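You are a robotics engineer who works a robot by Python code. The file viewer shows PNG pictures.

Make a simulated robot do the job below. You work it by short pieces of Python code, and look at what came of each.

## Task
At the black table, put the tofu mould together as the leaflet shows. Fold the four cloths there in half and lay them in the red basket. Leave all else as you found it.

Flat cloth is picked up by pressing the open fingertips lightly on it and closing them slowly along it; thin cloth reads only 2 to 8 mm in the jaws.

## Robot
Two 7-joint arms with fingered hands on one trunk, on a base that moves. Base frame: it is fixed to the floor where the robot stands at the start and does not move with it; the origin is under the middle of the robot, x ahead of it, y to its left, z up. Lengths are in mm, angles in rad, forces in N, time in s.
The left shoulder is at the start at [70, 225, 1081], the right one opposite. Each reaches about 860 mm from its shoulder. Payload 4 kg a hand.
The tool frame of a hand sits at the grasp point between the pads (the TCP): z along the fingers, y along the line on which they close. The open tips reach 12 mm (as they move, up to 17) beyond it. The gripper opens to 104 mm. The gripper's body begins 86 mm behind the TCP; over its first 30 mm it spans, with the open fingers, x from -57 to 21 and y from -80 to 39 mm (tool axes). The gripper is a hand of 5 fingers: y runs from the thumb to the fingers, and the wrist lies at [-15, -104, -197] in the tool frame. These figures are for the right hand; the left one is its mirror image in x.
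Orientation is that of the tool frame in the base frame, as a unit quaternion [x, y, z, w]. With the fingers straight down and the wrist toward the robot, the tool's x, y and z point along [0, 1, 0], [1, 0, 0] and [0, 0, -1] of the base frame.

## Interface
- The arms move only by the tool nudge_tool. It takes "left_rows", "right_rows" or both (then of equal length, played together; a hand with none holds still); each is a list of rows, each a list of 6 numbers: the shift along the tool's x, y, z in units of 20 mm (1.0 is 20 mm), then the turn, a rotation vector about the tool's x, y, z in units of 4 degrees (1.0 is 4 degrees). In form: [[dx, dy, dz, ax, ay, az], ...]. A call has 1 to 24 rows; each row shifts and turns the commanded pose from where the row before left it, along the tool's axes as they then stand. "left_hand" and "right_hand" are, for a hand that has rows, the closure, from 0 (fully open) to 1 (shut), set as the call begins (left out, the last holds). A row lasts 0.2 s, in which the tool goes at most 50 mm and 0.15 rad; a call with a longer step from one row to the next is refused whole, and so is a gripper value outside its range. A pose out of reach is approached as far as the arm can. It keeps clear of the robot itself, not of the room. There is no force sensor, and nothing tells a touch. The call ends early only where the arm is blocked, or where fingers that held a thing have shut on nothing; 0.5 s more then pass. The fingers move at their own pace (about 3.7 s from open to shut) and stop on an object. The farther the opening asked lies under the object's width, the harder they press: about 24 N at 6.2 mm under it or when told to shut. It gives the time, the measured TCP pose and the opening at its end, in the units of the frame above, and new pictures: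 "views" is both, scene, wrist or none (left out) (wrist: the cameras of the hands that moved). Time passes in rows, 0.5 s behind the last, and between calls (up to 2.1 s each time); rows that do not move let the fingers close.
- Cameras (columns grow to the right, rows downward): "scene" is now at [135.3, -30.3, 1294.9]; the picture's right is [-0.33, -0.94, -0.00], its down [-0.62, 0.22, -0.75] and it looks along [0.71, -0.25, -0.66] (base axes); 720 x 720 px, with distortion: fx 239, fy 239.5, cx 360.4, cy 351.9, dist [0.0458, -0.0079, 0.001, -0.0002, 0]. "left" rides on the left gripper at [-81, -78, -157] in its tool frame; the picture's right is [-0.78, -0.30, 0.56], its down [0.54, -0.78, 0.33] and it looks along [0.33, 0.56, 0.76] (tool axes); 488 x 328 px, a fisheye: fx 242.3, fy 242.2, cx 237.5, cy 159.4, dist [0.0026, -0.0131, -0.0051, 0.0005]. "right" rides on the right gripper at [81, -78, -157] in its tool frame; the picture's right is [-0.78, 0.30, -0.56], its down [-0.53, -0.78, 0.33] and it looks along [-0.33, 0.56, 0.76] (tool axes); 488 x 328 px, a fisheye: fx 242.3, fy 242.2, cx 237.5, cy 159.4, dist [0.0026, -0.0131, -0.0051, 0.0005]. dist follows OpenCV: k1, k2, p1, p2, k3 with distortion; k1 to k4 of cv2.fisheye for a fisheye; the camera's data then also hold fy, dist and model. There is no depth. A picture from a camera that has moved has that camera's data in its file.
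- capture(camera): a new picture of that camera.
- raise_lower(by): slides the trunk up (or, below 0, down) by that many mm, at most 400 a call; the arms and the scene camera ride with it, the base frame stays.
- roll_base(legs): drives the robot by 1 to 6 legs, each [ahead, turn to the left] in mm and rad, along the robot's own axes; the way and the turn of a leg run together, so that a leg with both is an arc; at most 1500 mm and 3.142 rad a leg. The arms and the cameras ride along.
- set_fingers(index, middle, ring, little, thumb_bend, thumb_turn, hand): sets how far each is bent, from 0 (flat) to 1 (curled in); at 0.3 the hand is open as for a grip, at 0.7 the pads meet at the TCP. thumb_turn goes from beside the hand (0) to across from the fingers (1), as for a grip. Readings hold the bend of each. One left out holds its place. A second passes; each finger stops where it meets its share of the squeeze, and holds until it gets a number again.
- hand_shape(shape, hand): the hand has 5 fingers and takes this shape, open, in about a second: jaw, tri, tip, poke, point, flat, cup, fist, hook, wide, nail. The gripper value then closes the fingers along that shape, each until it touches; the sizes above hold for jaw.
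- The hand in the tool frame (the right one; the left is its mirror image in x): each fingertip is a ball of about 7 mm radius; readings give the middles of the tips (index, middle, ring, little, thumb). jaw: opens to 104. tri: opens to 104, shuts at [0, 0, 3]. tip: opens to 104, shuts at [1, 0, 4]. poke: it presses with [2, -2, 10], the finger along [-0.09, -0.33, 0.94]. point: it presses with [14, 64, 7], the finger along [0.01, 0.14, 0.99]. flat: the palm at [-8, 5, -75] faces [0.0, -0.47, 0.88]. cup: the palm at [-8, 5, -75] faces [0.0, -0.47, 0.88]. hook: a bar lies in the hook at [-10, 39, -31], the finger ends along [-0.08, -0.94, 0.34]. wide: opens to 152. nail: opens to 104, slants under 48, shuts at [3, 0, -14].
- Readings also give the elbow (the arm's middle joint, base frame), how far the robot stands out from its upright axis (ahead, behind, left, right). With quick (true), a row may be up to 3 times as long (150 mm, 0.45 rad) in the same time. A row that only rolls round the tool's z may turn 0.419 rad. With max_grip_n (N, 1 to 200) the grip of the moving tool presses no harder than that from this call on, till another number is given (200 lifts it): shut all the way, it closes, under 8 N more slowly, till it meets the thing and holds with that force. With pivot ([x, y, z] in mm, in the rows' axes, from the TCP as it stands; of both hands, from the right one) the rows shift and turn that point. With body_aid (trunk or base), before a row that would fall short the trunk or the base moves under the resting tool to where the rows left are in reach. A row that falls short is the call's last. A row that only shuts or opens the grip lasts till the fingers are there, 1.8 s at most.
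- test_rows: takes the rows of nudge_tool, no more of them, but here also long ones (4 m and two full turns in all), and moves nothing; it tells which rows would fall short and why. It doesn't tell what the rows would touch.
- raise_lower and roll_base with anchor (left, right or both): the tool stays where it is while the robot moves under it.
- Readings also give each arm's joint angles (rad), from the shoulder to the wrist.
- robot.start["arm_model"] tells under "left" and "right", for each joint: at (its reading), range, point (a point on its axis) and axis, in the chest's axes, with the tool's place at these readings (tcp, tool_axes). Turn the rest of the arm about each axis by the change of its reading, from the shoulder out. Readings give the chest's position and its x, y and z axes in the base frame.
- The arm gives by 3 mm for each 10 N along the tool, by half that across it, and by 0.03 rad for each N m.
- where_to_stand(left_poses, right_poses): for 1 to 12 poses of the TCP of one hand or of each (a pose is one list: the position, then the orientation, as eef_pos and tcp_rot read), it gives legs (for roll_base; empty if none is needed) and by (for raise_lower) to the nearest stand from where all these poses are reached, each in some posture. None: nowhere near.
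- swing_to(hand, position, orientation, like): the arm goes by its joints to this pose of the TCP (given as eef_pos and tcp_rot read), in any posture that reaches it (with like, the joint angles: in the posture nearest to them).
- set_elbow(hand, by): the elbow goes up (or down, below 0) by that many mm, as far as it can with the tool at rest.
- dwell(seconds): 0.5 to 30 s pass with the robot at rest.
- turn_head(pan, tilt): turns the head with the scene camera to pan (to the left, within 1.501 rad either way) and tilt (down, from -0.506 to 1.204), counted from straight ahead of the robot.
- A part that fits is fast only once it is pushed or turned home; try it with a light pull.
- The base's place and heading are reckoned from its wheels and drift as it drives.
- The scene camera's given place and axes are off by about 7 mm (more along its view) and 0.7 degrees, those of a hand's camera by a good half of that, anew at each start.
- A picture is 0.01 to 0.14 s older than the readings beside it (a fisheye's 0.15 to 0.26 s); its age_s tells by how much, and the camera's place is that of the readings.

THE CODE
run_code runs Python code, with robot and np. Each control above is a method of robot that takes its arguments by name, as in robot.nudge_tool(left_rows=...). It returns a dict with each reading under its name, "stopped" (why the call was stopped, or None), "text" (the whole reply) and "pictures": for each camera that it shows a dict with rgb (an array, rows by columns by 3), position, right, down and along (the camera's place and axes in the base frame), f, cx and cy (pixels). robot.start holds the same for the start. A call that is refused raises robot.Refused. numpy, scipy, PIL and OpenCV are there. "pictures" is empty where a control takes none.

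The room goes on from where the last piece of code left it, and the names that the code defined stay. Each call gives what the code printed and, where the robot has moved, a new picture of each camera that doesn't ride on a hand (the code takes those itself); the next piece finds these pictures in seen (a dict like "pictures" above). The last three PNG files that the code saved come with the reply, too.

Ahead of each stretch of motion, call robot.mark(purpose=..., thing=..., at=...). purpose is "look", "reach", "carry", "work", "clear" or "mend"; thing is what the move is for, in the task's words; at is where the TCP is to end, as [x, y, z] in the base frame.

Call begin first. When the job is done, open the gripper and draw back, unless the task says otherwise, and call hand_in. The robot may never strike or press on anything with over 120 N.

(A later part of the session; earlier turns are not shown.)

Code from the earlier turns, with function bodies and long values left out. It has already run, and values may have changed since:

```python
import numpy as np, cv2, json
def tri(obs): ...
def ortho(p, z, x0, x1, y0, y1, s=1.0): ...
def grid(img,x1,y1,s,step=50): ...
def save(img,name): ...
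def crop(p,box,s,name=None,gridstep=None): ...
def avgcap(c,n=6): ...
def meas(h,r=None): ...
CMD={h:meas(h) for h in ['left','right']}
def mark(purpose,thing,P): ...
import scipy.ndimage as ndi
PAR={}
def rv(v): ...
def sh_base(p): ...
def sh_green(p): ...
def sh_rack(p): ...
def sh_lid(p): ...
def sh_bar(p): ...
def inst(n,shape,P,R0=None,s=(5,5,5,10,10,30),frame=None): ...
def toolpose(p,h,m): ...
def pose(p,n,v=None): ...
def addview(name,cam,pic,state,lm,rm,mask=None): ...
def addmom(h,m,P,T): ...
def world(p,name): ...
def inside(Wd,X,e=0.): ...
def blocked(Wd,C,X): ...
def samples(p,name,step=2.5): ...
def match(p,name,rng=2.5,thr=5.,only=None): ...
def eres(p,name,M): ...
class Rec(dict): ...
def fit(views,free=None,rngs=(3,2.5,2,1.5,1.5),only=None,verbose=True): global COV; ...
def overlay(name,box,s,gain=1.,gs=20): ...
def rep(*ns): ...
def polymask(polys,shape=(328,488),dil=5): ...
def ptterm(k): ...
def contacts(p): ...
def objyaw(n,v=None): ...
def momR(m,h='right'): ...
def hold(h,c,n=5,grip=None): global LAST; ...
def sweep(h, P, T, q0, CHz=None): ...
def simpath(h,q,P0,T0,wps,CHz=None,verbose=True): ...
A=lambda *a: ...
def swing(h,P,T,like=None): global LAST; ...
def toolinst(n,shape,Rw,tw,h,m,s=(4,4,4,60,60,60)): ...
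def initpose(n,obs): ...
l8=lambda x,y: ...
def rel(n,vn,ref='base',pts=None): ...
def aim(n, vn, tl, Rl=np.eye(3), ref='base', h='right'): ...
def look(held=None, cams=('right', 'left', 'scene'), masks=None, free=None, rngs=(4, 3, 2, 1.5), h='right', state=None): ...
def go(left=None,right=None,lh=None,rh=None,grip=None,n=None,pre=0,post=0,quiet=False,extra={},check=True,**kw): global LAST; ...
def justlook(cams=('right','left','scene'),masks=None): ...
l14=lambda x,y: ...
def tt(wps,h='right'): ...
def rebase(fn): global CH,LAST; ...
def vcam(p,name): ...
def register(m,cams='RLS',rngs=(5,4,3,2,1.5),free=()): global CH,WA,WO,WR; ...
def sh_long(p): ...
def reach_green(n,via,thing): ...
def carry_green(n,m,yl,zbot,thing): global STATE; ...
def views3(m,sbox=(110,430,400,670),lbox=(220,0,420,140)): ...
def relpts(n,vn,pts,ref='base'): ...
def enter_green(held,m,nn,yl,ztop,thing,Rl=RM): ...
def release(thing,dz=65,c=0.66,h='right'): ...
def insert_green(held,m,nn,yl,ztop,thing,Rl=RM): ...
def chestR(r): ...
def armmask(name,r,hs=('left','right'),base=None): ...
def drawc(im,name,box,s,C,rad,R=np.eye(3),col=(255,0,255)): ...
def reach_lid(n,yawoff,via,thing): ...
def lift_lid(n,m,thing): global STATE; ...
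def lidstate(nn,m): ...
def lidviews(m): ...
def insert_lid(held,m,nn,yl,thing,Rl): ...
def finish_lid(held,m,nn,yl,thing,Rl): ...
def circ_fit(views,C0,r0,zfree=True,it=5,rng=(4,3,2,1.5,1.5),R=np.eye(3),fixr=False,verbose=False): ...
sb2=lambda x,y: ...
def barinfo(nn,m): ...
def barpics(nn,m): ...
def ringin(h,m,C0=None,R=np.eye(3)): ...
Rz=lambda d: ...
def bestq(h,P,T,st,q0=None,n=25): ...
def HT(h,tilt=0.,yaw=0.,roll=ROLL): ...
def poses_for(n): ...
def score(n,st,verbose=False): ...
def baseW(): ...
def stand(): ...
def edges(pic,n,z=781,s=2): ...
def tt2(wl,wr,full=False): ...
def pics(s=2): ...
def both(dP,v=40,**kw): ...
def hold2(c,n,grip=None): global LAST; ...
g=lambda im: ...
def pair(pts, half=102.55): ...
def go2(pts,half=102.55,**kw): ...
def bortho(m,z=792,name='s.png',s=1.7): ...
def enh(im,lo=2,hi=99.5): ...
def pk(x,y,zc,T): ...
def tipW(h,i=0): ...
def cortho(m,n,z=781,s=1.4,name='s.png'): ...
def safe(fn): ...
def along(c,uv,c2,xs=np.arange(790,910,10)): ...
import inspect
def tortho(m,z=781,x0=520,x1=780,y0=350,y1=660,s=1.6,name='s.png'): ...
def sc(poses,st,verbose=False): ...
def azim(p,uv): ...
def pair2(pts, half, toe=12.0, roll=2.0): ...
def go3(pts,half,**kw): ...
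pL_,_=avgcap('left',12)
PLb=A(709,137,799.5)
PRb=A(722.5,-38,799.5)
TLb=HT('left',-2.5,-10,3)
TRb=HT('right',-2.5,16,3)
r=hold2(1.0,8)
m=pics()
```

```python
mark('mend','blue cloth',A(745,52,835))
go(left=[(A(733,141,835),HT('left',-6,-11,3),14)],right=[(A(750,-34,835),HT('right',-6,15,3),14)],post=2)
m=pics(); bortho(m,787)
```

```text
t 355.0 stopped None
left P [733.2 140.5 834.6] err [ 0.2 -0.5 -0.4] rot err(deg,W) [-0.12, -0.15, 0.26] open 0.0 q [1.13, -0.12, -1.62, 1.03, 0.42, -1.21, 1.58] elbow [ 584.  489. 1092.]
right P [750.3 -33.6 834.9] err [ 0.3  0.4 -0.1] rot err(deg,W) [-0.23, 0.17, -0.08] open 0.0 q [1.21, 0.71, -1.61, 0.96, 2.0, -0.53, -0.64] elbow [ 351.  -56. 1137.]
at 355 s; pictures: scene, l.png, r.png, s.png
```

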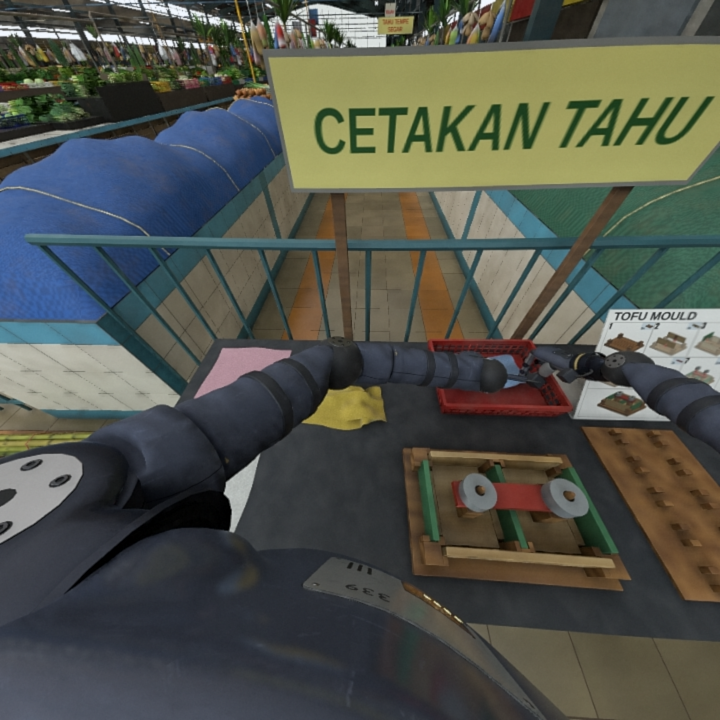

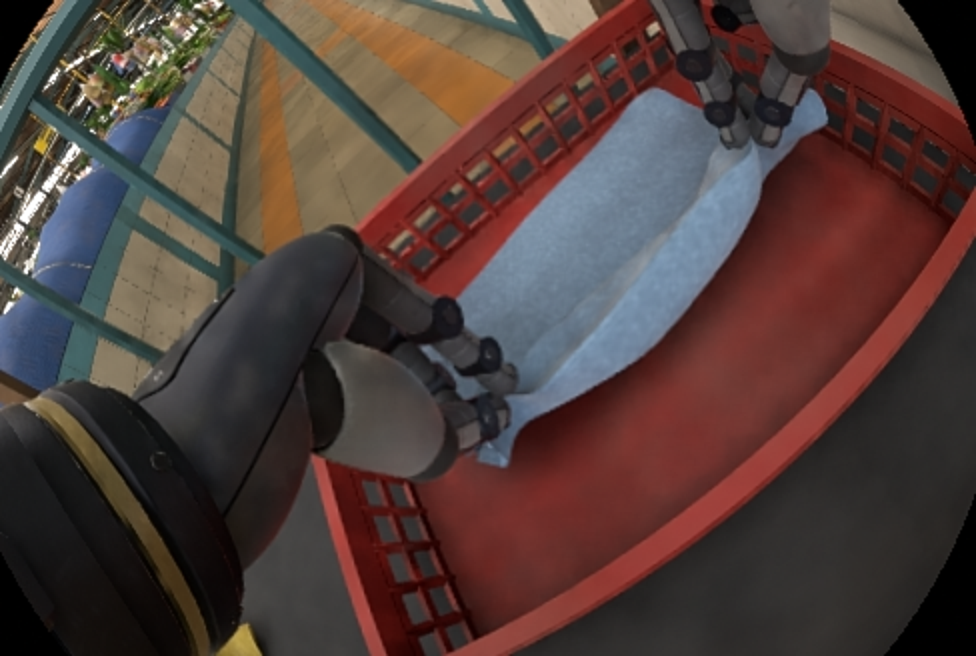

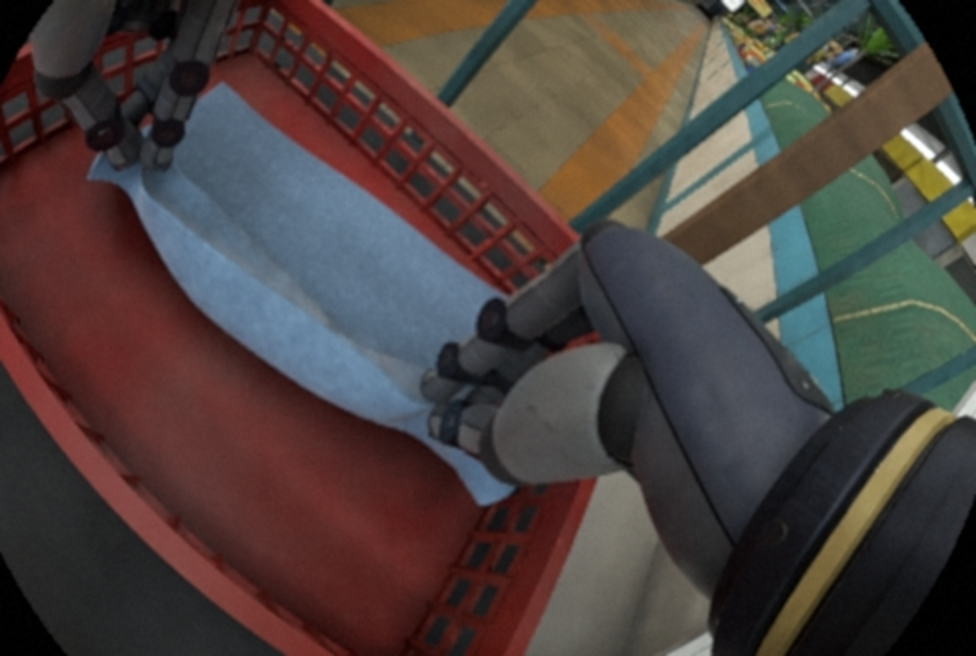

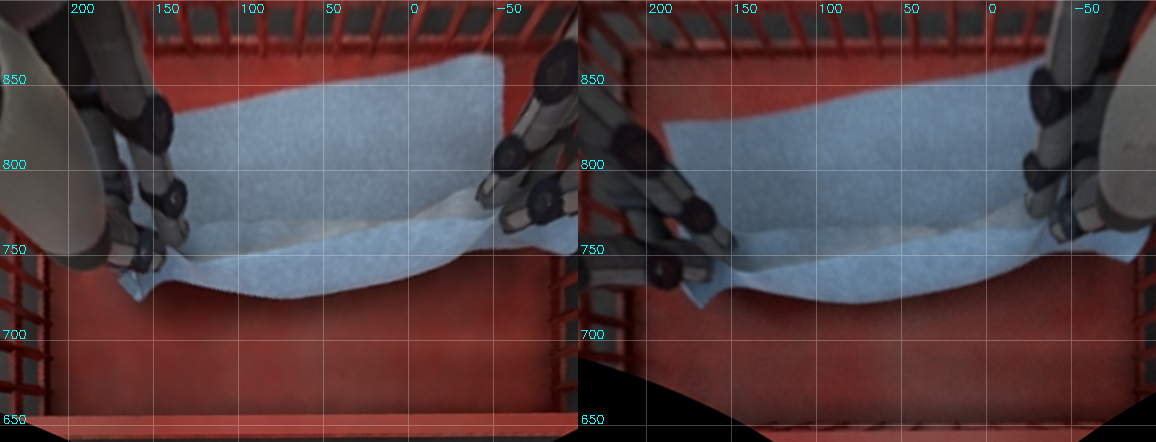

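```python
mark('mend','blue cloth',A(806,58,912))
TOE,RO=13.,3.
go3([(775,56,875,-10,3,18),(804,58,913,-14,1,16)],88.5,post=2)
m=pics(); bortho(m,787)
```

```text
t 357.2 stopped None
left P [803.3 145.6 912.9] err [ 0.9 -0.9 -0.1] rot err(deg,W) [0.17, 0.02, 0.22] open 0.0 q [1.26, -0.06, -1.59, 1.04, 0.41, -1.18, 1.51] elbow [ 606.  501. 1131.]
right P [805.9 -30.  913.7] err [0.4 0.5 0.7] rot err(deg,W) [-0.2, -0.22, 0.03] open 0.0 q [1.29, 0.67, -1.54, 0.92, 2.06, -0.53, -0.68] elbow [ 369.  -51. 1157.]
at 358 s; pictures: scene, l.png, r.png, s.png
```

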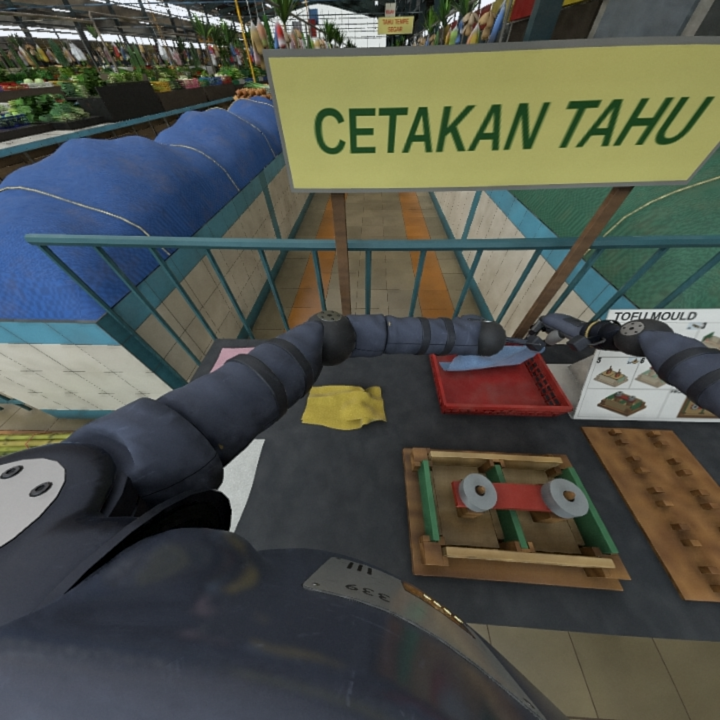

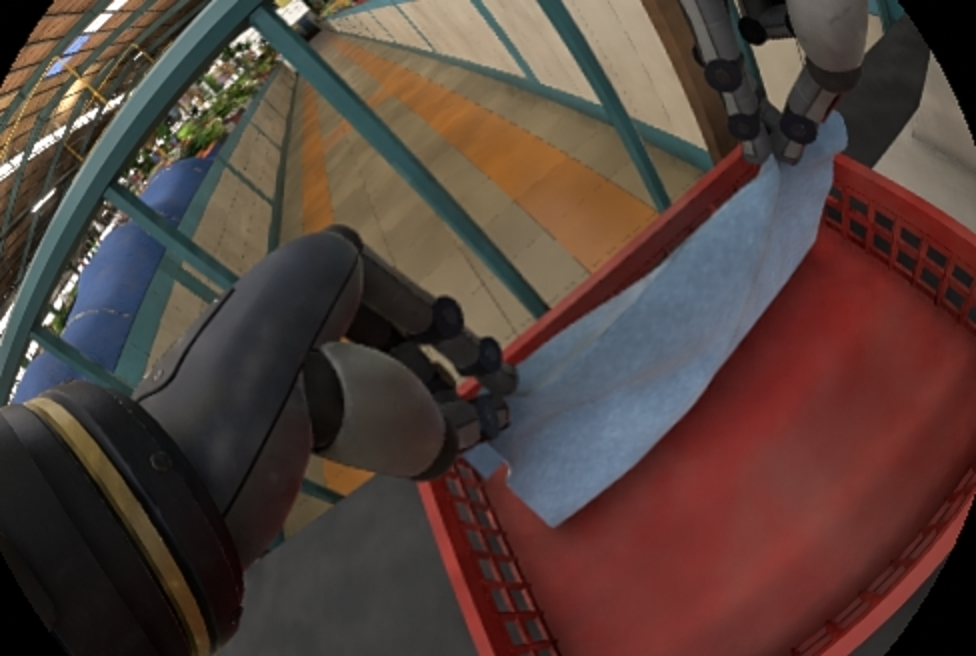

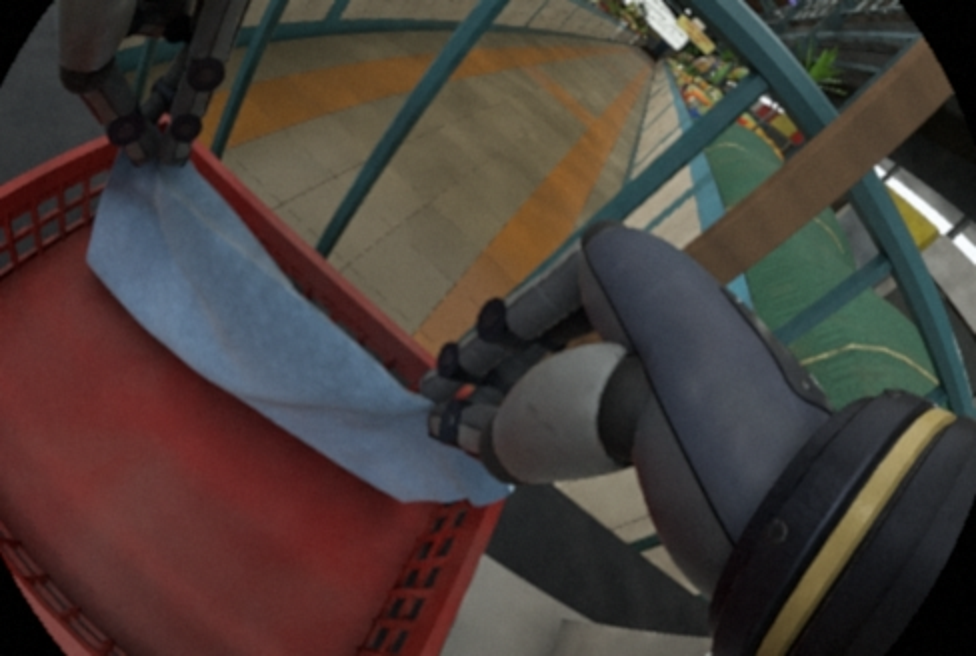

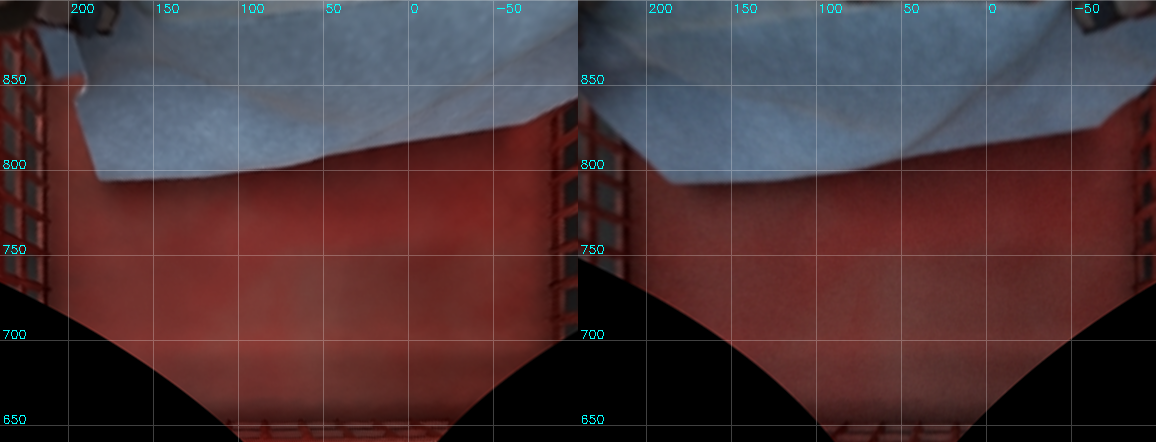

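```python
mark('mend','blue cloth',A(748,59,832))
go3([(815,58,903,-14,3,10),(812,58,885,-14,3,10),(782,59,858,-11,3,14),(752,59,832,-8,3,14)],88.5,post=2)
m=pics(); bortho(m,787)
```

```text
t 360.6 stopped None
left P [747.3 146.1 831.5] err [-0.1 -1.3 -0.5] rot err(deg,W) [0.03, -0.12, 0.22] open 0.0 q [1.13, -0.11, -1.64, 1.01, 0.39, -1.19, 1.61] elbow [ 584.  491. 1092.]
right P [757.2 -28.7 831.8] err [ 0.5  0.7 -0.2] rot err(deg,W) [0.13, -0.23, 0.0] open 0.0 q [1.18, 0.7, -1.57, 0.94, 2.07, -0.52, -0.75] elbow [ 352.  -52. 1129.]
at 361 s; pictures: scene, l.png, r.png, s.png
```

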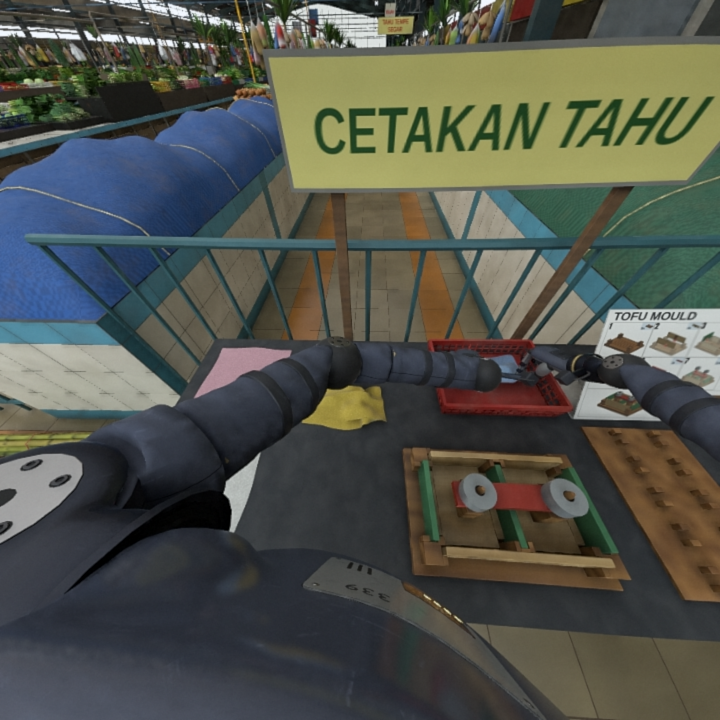

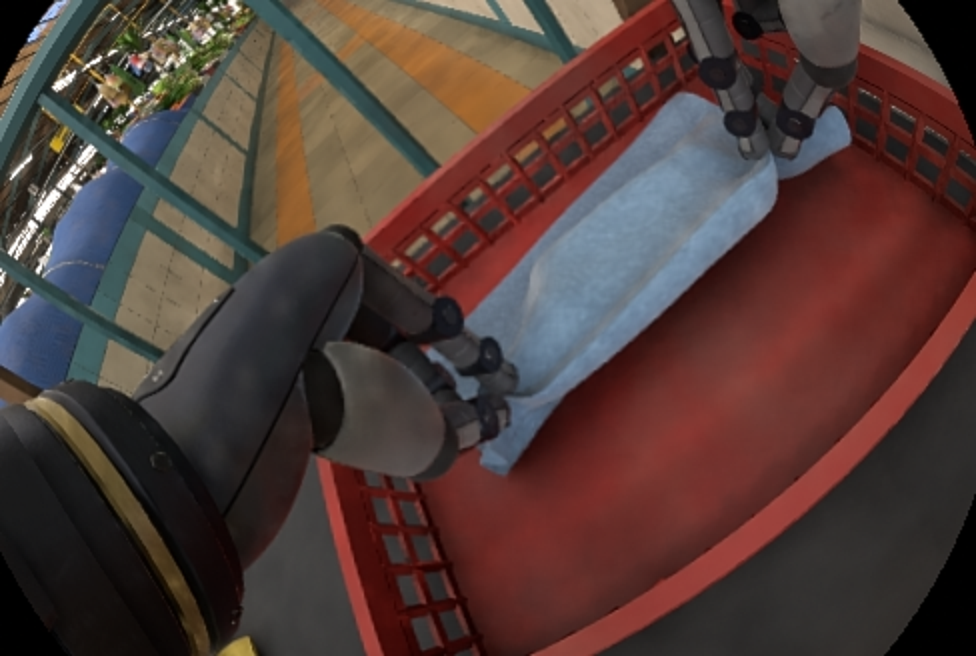

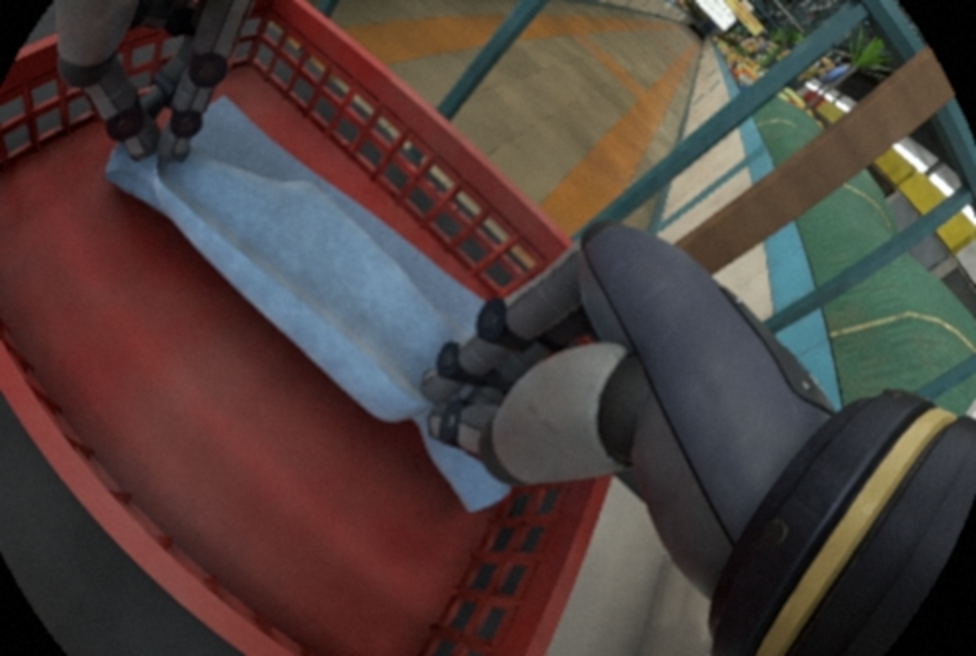

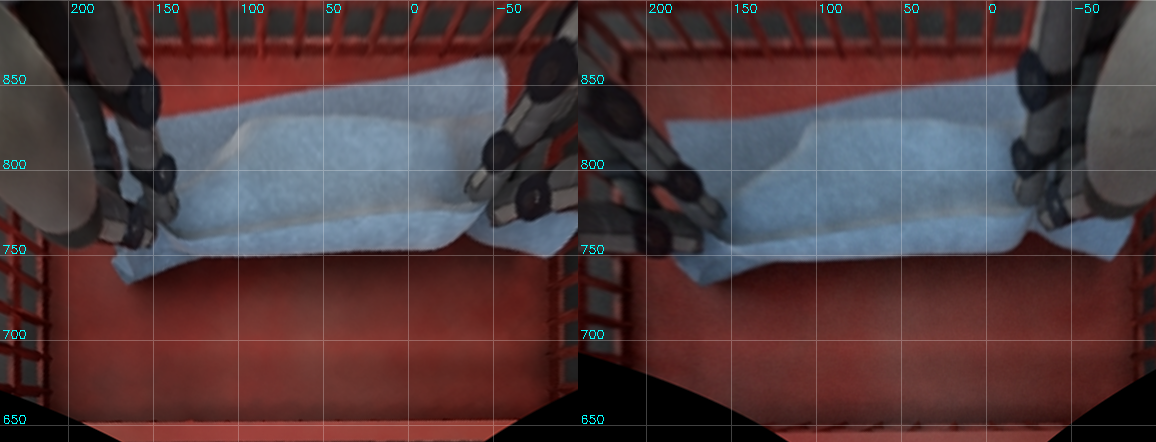

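```python
def hi(n=10):
    out=[]
    for c,k in (('left','L'),('right','R')):
        p,_=avgcap(c,n); v=dict(vcam(PAR,k+m)); v['rgb']=p['rgb']; out.append(v)
    return out
vl,vr=hi()
save(crop(vl,(200,30,440,250),4),'l.png'); save(crop(vr,(40,30,280,270),4),'r.png')
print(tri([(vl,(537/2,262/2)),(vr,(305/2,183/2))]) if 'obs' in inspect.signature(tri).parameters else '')
```

```text
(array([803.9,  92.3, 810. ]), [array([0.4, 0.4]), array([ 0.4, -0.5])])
at 361 s; pictures: l.png, r.png
```

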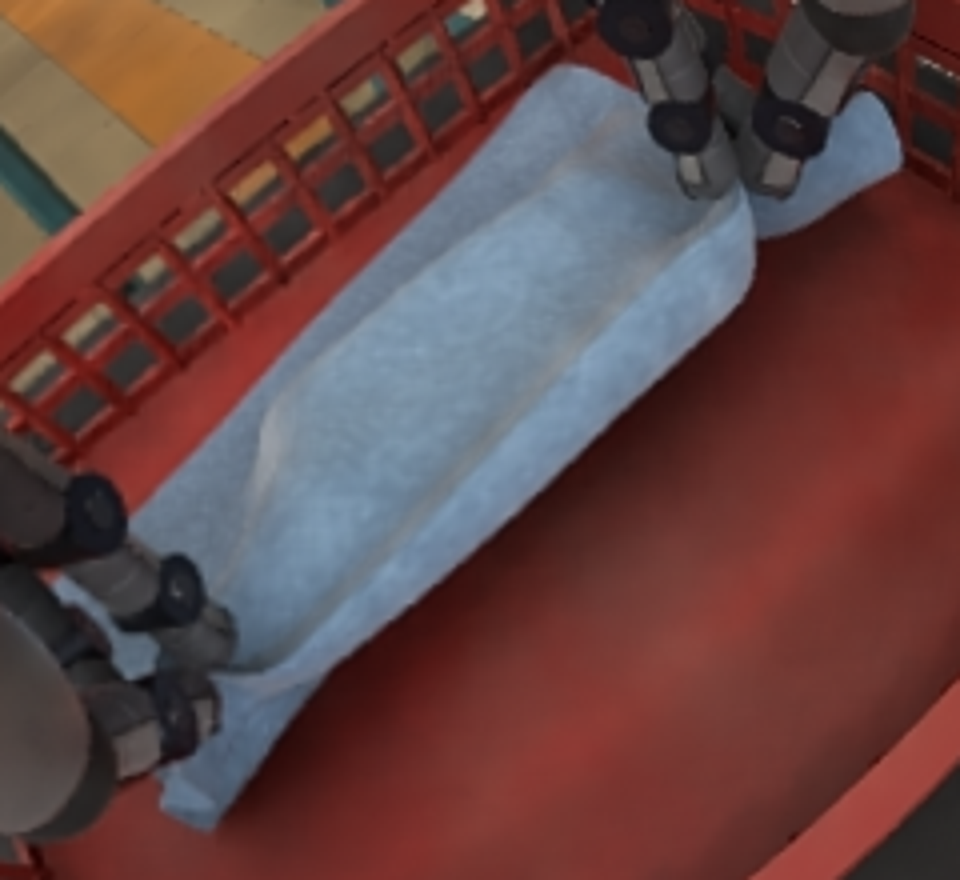

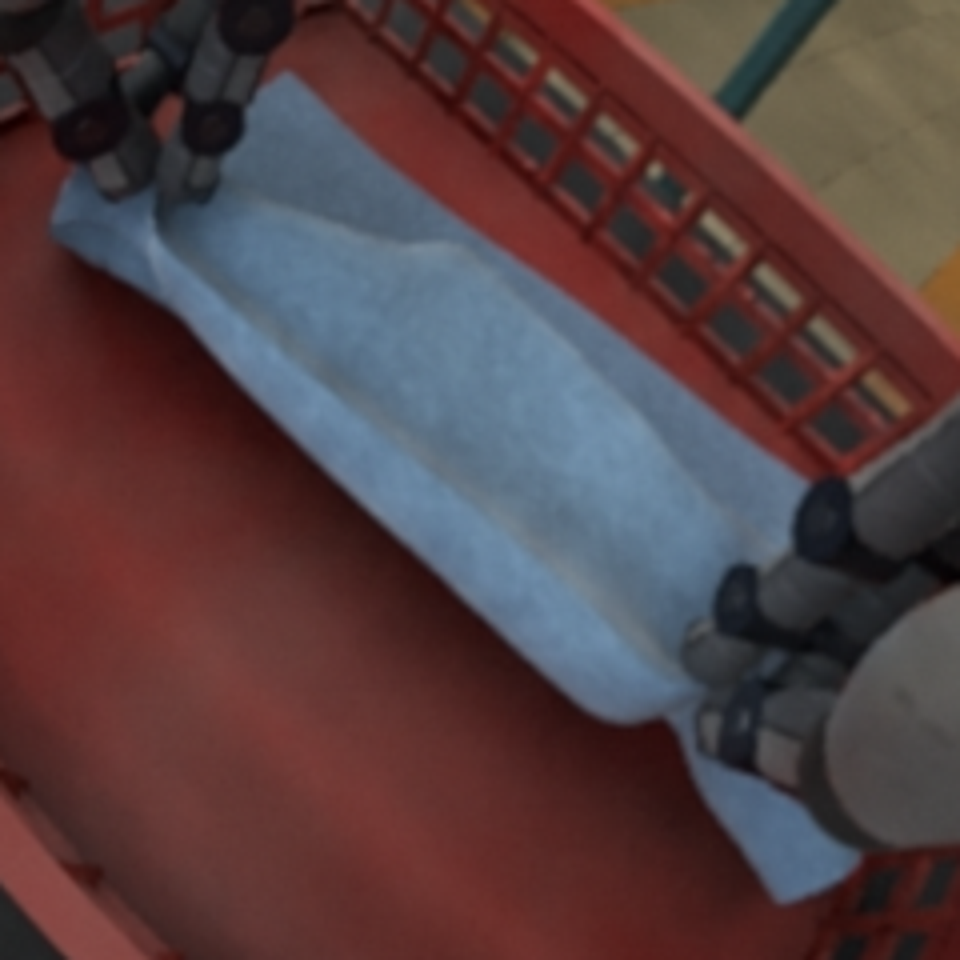

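```python
mark('mend','blue cloth',A(720,59,818))
go3([(722,59,818,-5,5,12)],88.5,post=2)
m=pics(); vl,vr=hi()
def big(z=787,x0=670,x1=880,y0=-100,y1=210,s=2.4,name='s.png'):
    save(np.hstack([grid(ortho(v,z,x0,x1,y0,y1,s),x1,y1,s) for v in (vl,vr)]),name)
big()
```

```text
t 361.9 stopped None
left P [714.7 146.  817.1] err [ 0.4 -1.2 -0.9] rot err(deg,W) [0.0, -0.39, 0.01] open 0.0 q [1.09, -0.13, -1.63, 1.05, 0.38, -1.26, 1.65] elbow [ 576.  488. 1081.]
right P [730.5 -28.5 817.8] err [ 0.7  0.6 -0.2] rot err(deg,W) [0.1, -0.1, -0.01] open 0.0 q [1.17, 0.74, -1.6, 1.0, 2.03, -0.54, -0.73] elbow [ 340.  -61. 1130.]
at 362 s; pictures: scene, l.png, r.png, s.png
```

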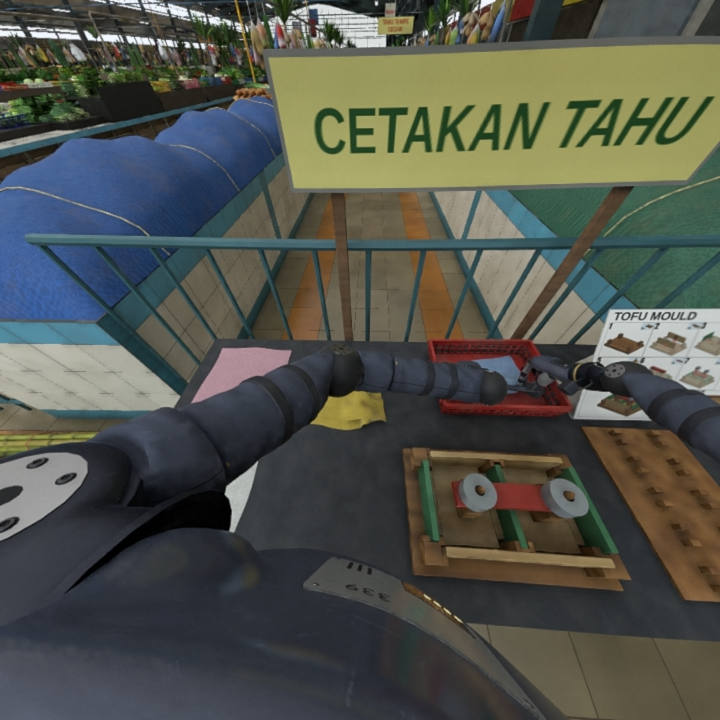

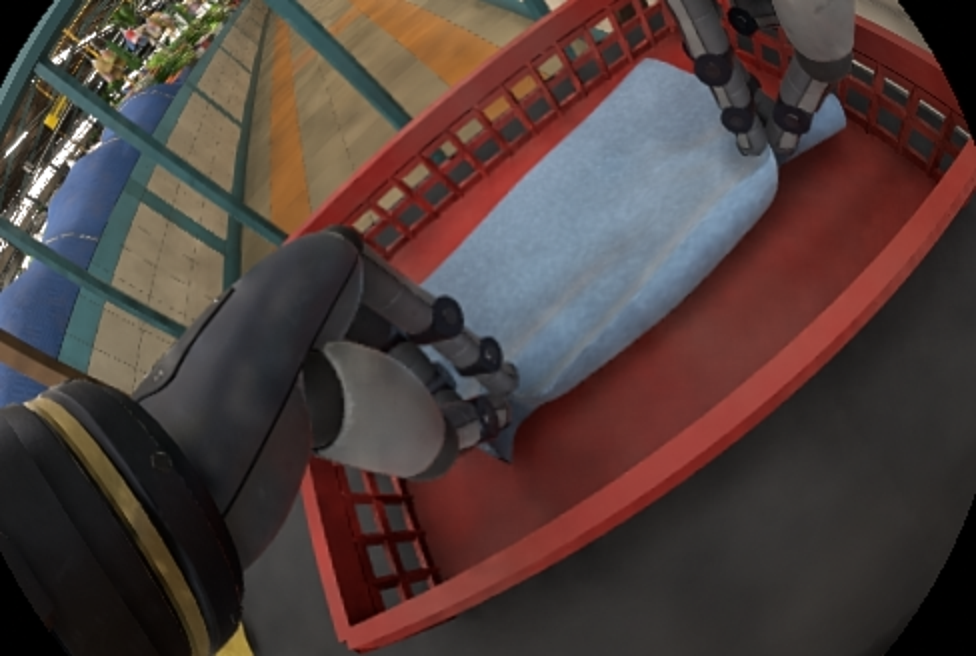

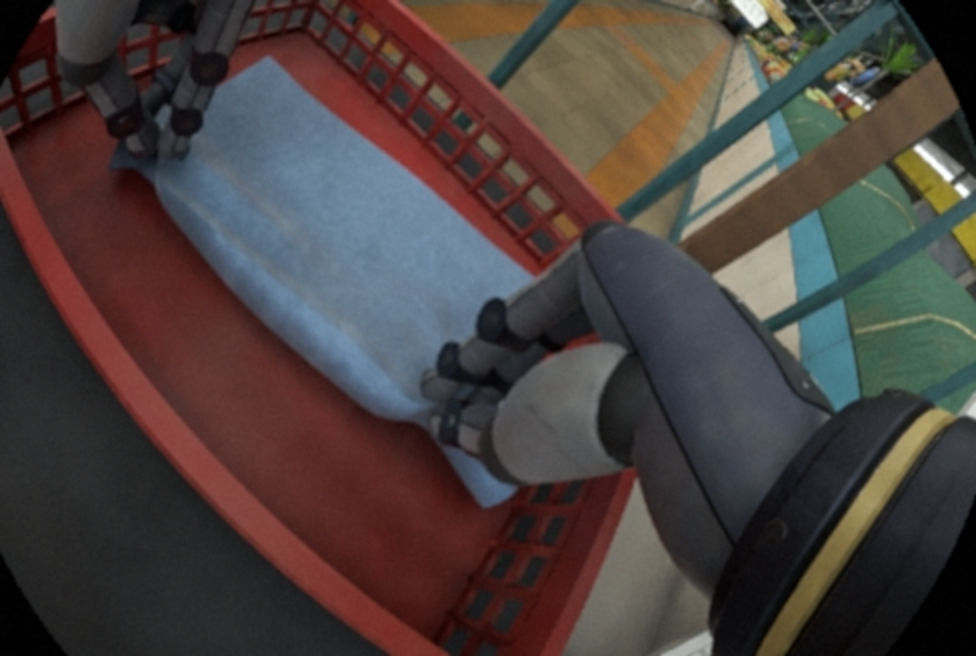

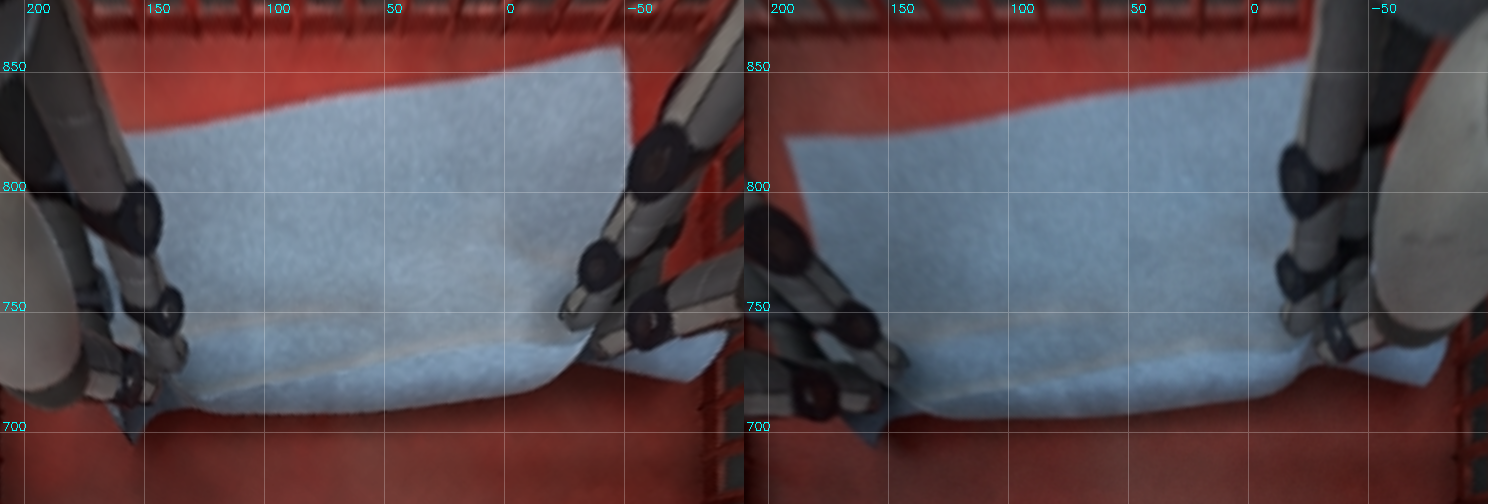

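```python
vl,vr=hi(16)
def sidezoom(z=787):
    a=ortho(vr,z,760,840,150,210,8); b=ortho(vl,z,790,870,-80,-20,8)
    def st(im):
        im=im.astype(float); return np.clip((im-40)*1.6,0,255).astype(np.uint8)
    save(np.hstack([grid(st(a),840,210,8),grid(st(b),870,-20,8)]),'a.png')
sidezoom()
def sideprof(v,x0,x1,y0,y1,z=787,s=4):
    im=ortho(v,z,x0,x1,y0,y1,s).astype(float); d=im[...,2]-im[...,0]; d=ndi.gaussian_filter(d,1.5); out=[]
    for i in range(0,d.shape[0],3*s):
        r=d[i]; th=(np.percentile(r,90)+np.percentile(r,10))/2; k=np.nonzero(np.diff(np.sign(r-th)))[0]
        if len(k)==1: j=k[0]+(th-r[k[0]])/(r[k[0]+1]-r[k[0]]); out.append((round(x1-i/s),round(y1-j/s,1)))
    return out
print(sideprof(vr,775,822,170,202)); print(sideprof(vl,818,860,-62,-38))
```

```text
[(822, np.float64(192.7)), (819, np.float64(192.0)), (816, np.float64(191.1)), (813, np.float64(190.2)), (810, np.float64(189.2)), (807, np.float64(188.3)), (804, np.float64(187.5)), (801, np.float64(186.7)), (798, np.float64(185.8)), (795, np.float64(184.8)), (786, np.float64(181.7)), (783, np.float64(180.5)), (780, np.float64(179.6)), (777, np.float64(179.0))]
[(860, np.float64(-49.9)), (857, np.float64(-49.9)), (854, np.float64(-50.6)), (851, np.float64(-51.1)), (848, np.float64(-51.5)), (845, np.float64(-52.0)), (842, np.float64(-52.3)), (839, np.float64(-52.3)), (836, np.float64(-52.5)), (833, np.float64(-52.3)), (830, np.float64(-52.4)), (827, np.float64(-52.6))]
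at 362 s; pictures: a.png
```

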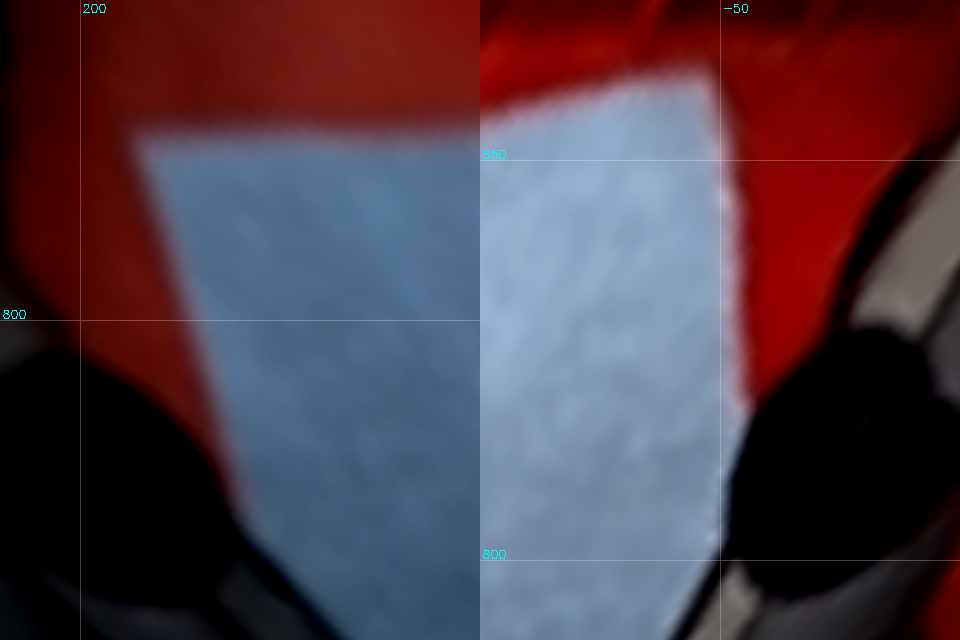

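```python
print([(k,vcam(PAR,k)['position'].round()) for k in ('L112','L113','L114','L'+m)])
v0=dict(vcam(PAR,'L113')); v0['rgb']=pL_['rgb']
def hp(v,z,x0,x1,y0,y1,s):
    im=ortho(v,z,x0,x1,y0,y1,s).astype(np.float32).mean(2); return ndi.gaussian_filter(im,0.7*s)-ndi.gaussian_filter(im,3.0*s)
def track(va,vb,pts,z=787,w=(7,18),R=26,s=2,box=(660,900,-110,220),rots=(0,)):
    x0,x1,y0,y1=box; a=hp(va,z,*box,s); b=hp(vb,z,*box,s); out=[]
    for x,y in pts:
        i=int((x1-x)*s); j=int((y1-y)*s); best=None
        for rt in rots:
            M=cv2.getRotationMatrix2D((j,i),rt,1); ar=cv2.warpAffine(a,M,a.shape[::-1])
            t=ar[i-w[0]*s:i+w[0]*s,j-w[1]*s:j+w[1]*s]; i0=max(i-(w[0]+R)*s,0); j0=max(j-(w[1]+R)*s,0)
            S=b[i0:i+(w[0]+R)*s,j0:j+(w[1]+R)*s]; c=cv2.matchTemplate(S,t,cv2.TM_CCOEFF_NORMED); k=np.unravel_index(c.argmax(),c.shape)
            r=(float(c.max()),-(i0+k[0]+w[0]*s-i)/s,-(j0+k[1]+w[1]*s-j)/s,rt)
            if best is None or r[0]>best[0]: best=r
        out.append((x,y,round(best[0],2),float(best[1]),float(best[2]),best[3]))
    return out
for y in (115,70,25,-10):
    print([o[0:1]+o[2:] for o in track(v0,vl,[(x,y) for x in (760,775,790,800,810,820,828)],rots=(0,3,6,-3))],y)
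```

```text
[('L112', array([ 712.,  474., 1104.])), ('L113', array([ 607.,   79., 1026.])), ('L114', array([608.,  78., 958.])), ('L119', array([608.,  85., 972.]))]
[(760, 0.44, 3.5, -7.5, -3), (775, 0.33, 14.0, -13.5, 6), (790, 0.42, 15.0, -19.5, 6), (800, 0.36, -5.0, -13.5, 6), (810, 0.41, 4.0, -10.5, -3), (820, 0.65, -14.5, 7.5, 3), (828, 0.85, -14.5, 8.0, 6)] 115
[(760, 0.42, -24.5, 10.5, 6), (775, 0.35, -12.0, -18.5, 3), (790, 0.88, -23.5, 9.5, 6), (800, 0.93, -24.5, 10.5, 6), (810, 0.95, -24.5, 11.5, 3), (820, 0.86, -25.0, 12.0, 3), (828, 0.66, -10.5, 8.5, 6)] 70
[(760, 0.45, -9.0, 3.5, 6), (775, 0.38, -26.0, 15.0, 0), (790, 0.59, -17.0, 9.5, 6), (800, 0.75, -19.0, 11.0, 6), (810, 0.88, -20.5, 12.0, 6), (820, 0.76, -20.5, 13.0, 6), (828, 0.53, -6.5, 9.5, 6)] 25
[(760, 0.36, -3.5, 3.0, 6), (775, 0.4, 25.0, -0.5, -3), (790, 0.46, -12.0, 9.5, 3), (800, 0.51, -4.5, 11.5, -3), (810, 0.83, -16.5, 14.0, 6), (820, 0.72, -17.0, 15.0, 0), (828, 0.68, -3.5, 10.0, 6)] -10
at 362 s; pictures: none, as the robot has not moved
```

```python
mark('mend','blue cloth',A(698,60,968))
go3([(716,60,890,-5,2,24),(698,62,968,-5,0,22)],88.5,post=3)
m=pics(); vl,vr=hi()
big(x0=640,x1=850)
```

```text
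t 364.2 stopped None
left P [697.5 149.7 967.1] err [-0.5 -0.8 -0.9] rot err(deg,W) [-0.08, 0.1, 0.27] open 0.0 q [1.31, -0.03, -1.49, 1.4, 0.57, -1.52, 1.53] elbow [ 616.  511. 1147.]
right P [698.7 -25.6 968.1] err [0.7 0.9 0.1] rot err(deg,W) [-0.06, -0.24, 0.09] open 0.0 q [1.55, 0.99, -1.78, 1.46, 1.74, -0.62, -0.16] elbow [ 283. -103. 1222.]
at 365 s; pictures: scene, l.png, r.png, s.png
```

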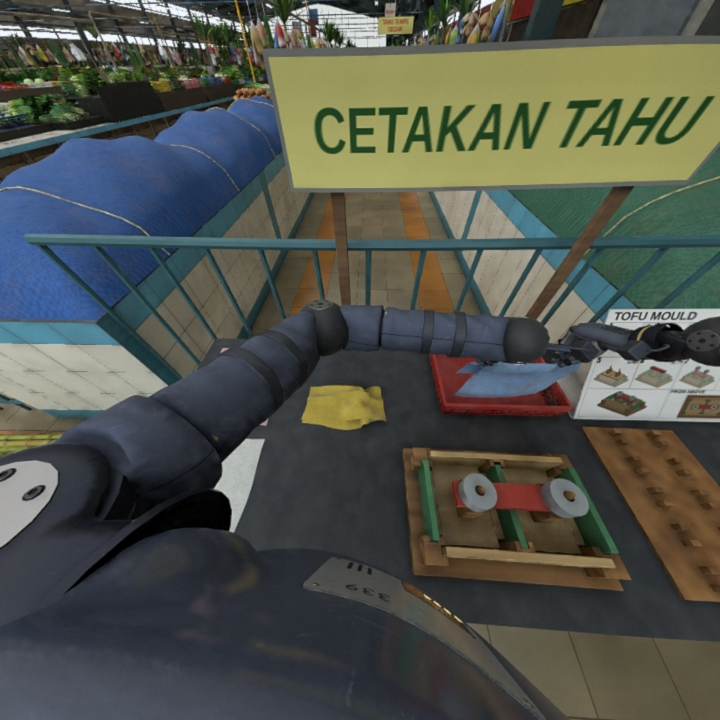

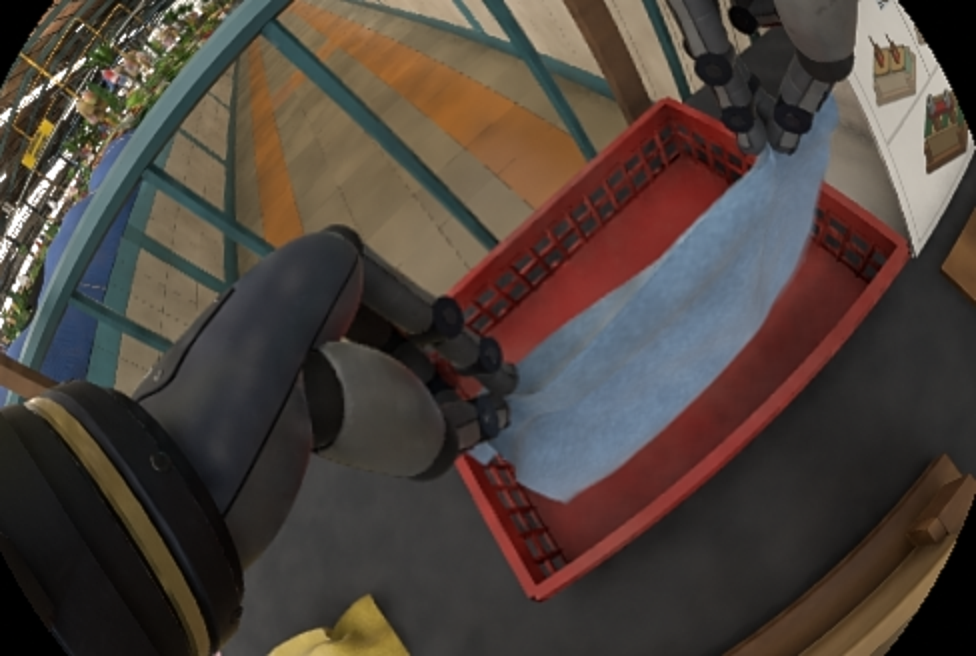

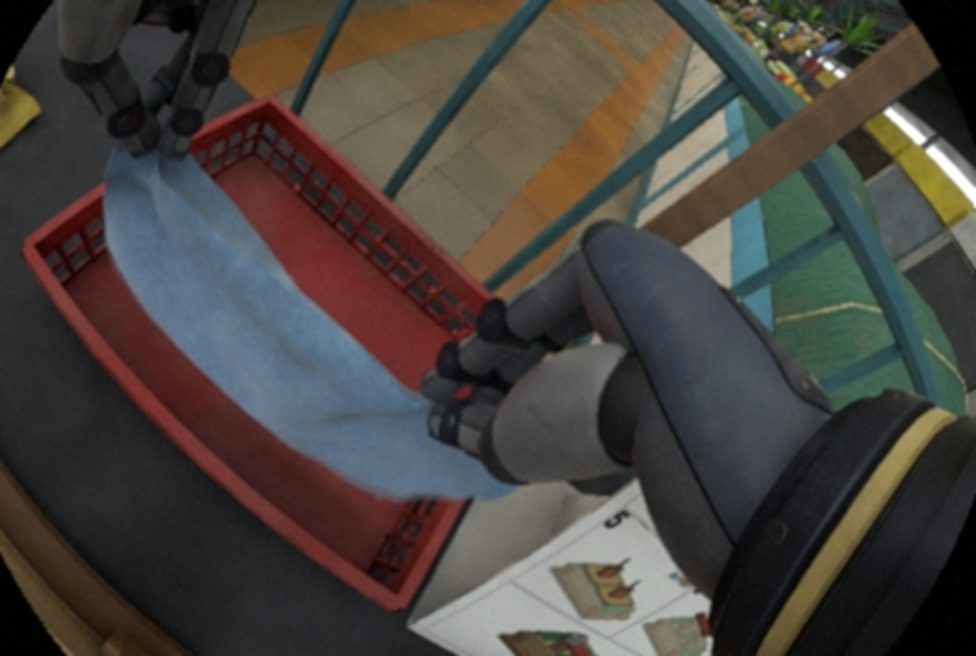

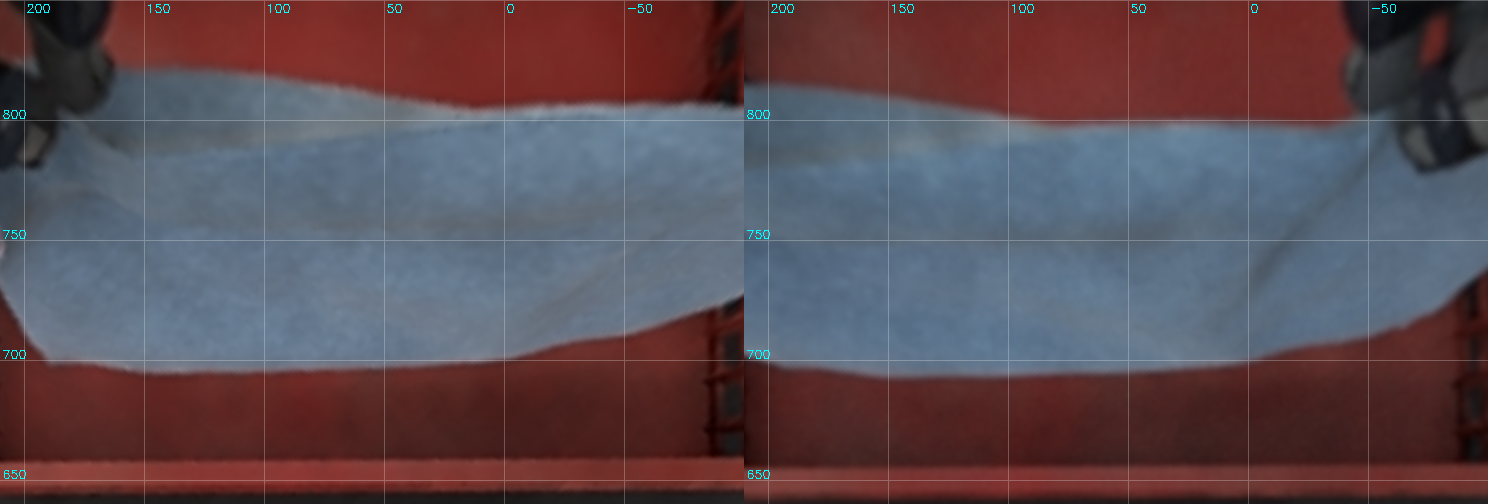

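```python
m=pics(); vl,vr=hi(6)
save(crop(vl,(220,20,460,270),4),'l.png'); save(crop(vr,(30,50,280,270),4),'r.png')
S=vcam(PAR,'S'+m); save(crop(S,(420,330,600,420),6),'s.png')
```

```text
at 365 s; pictures: l.png, r.png, s.png
```

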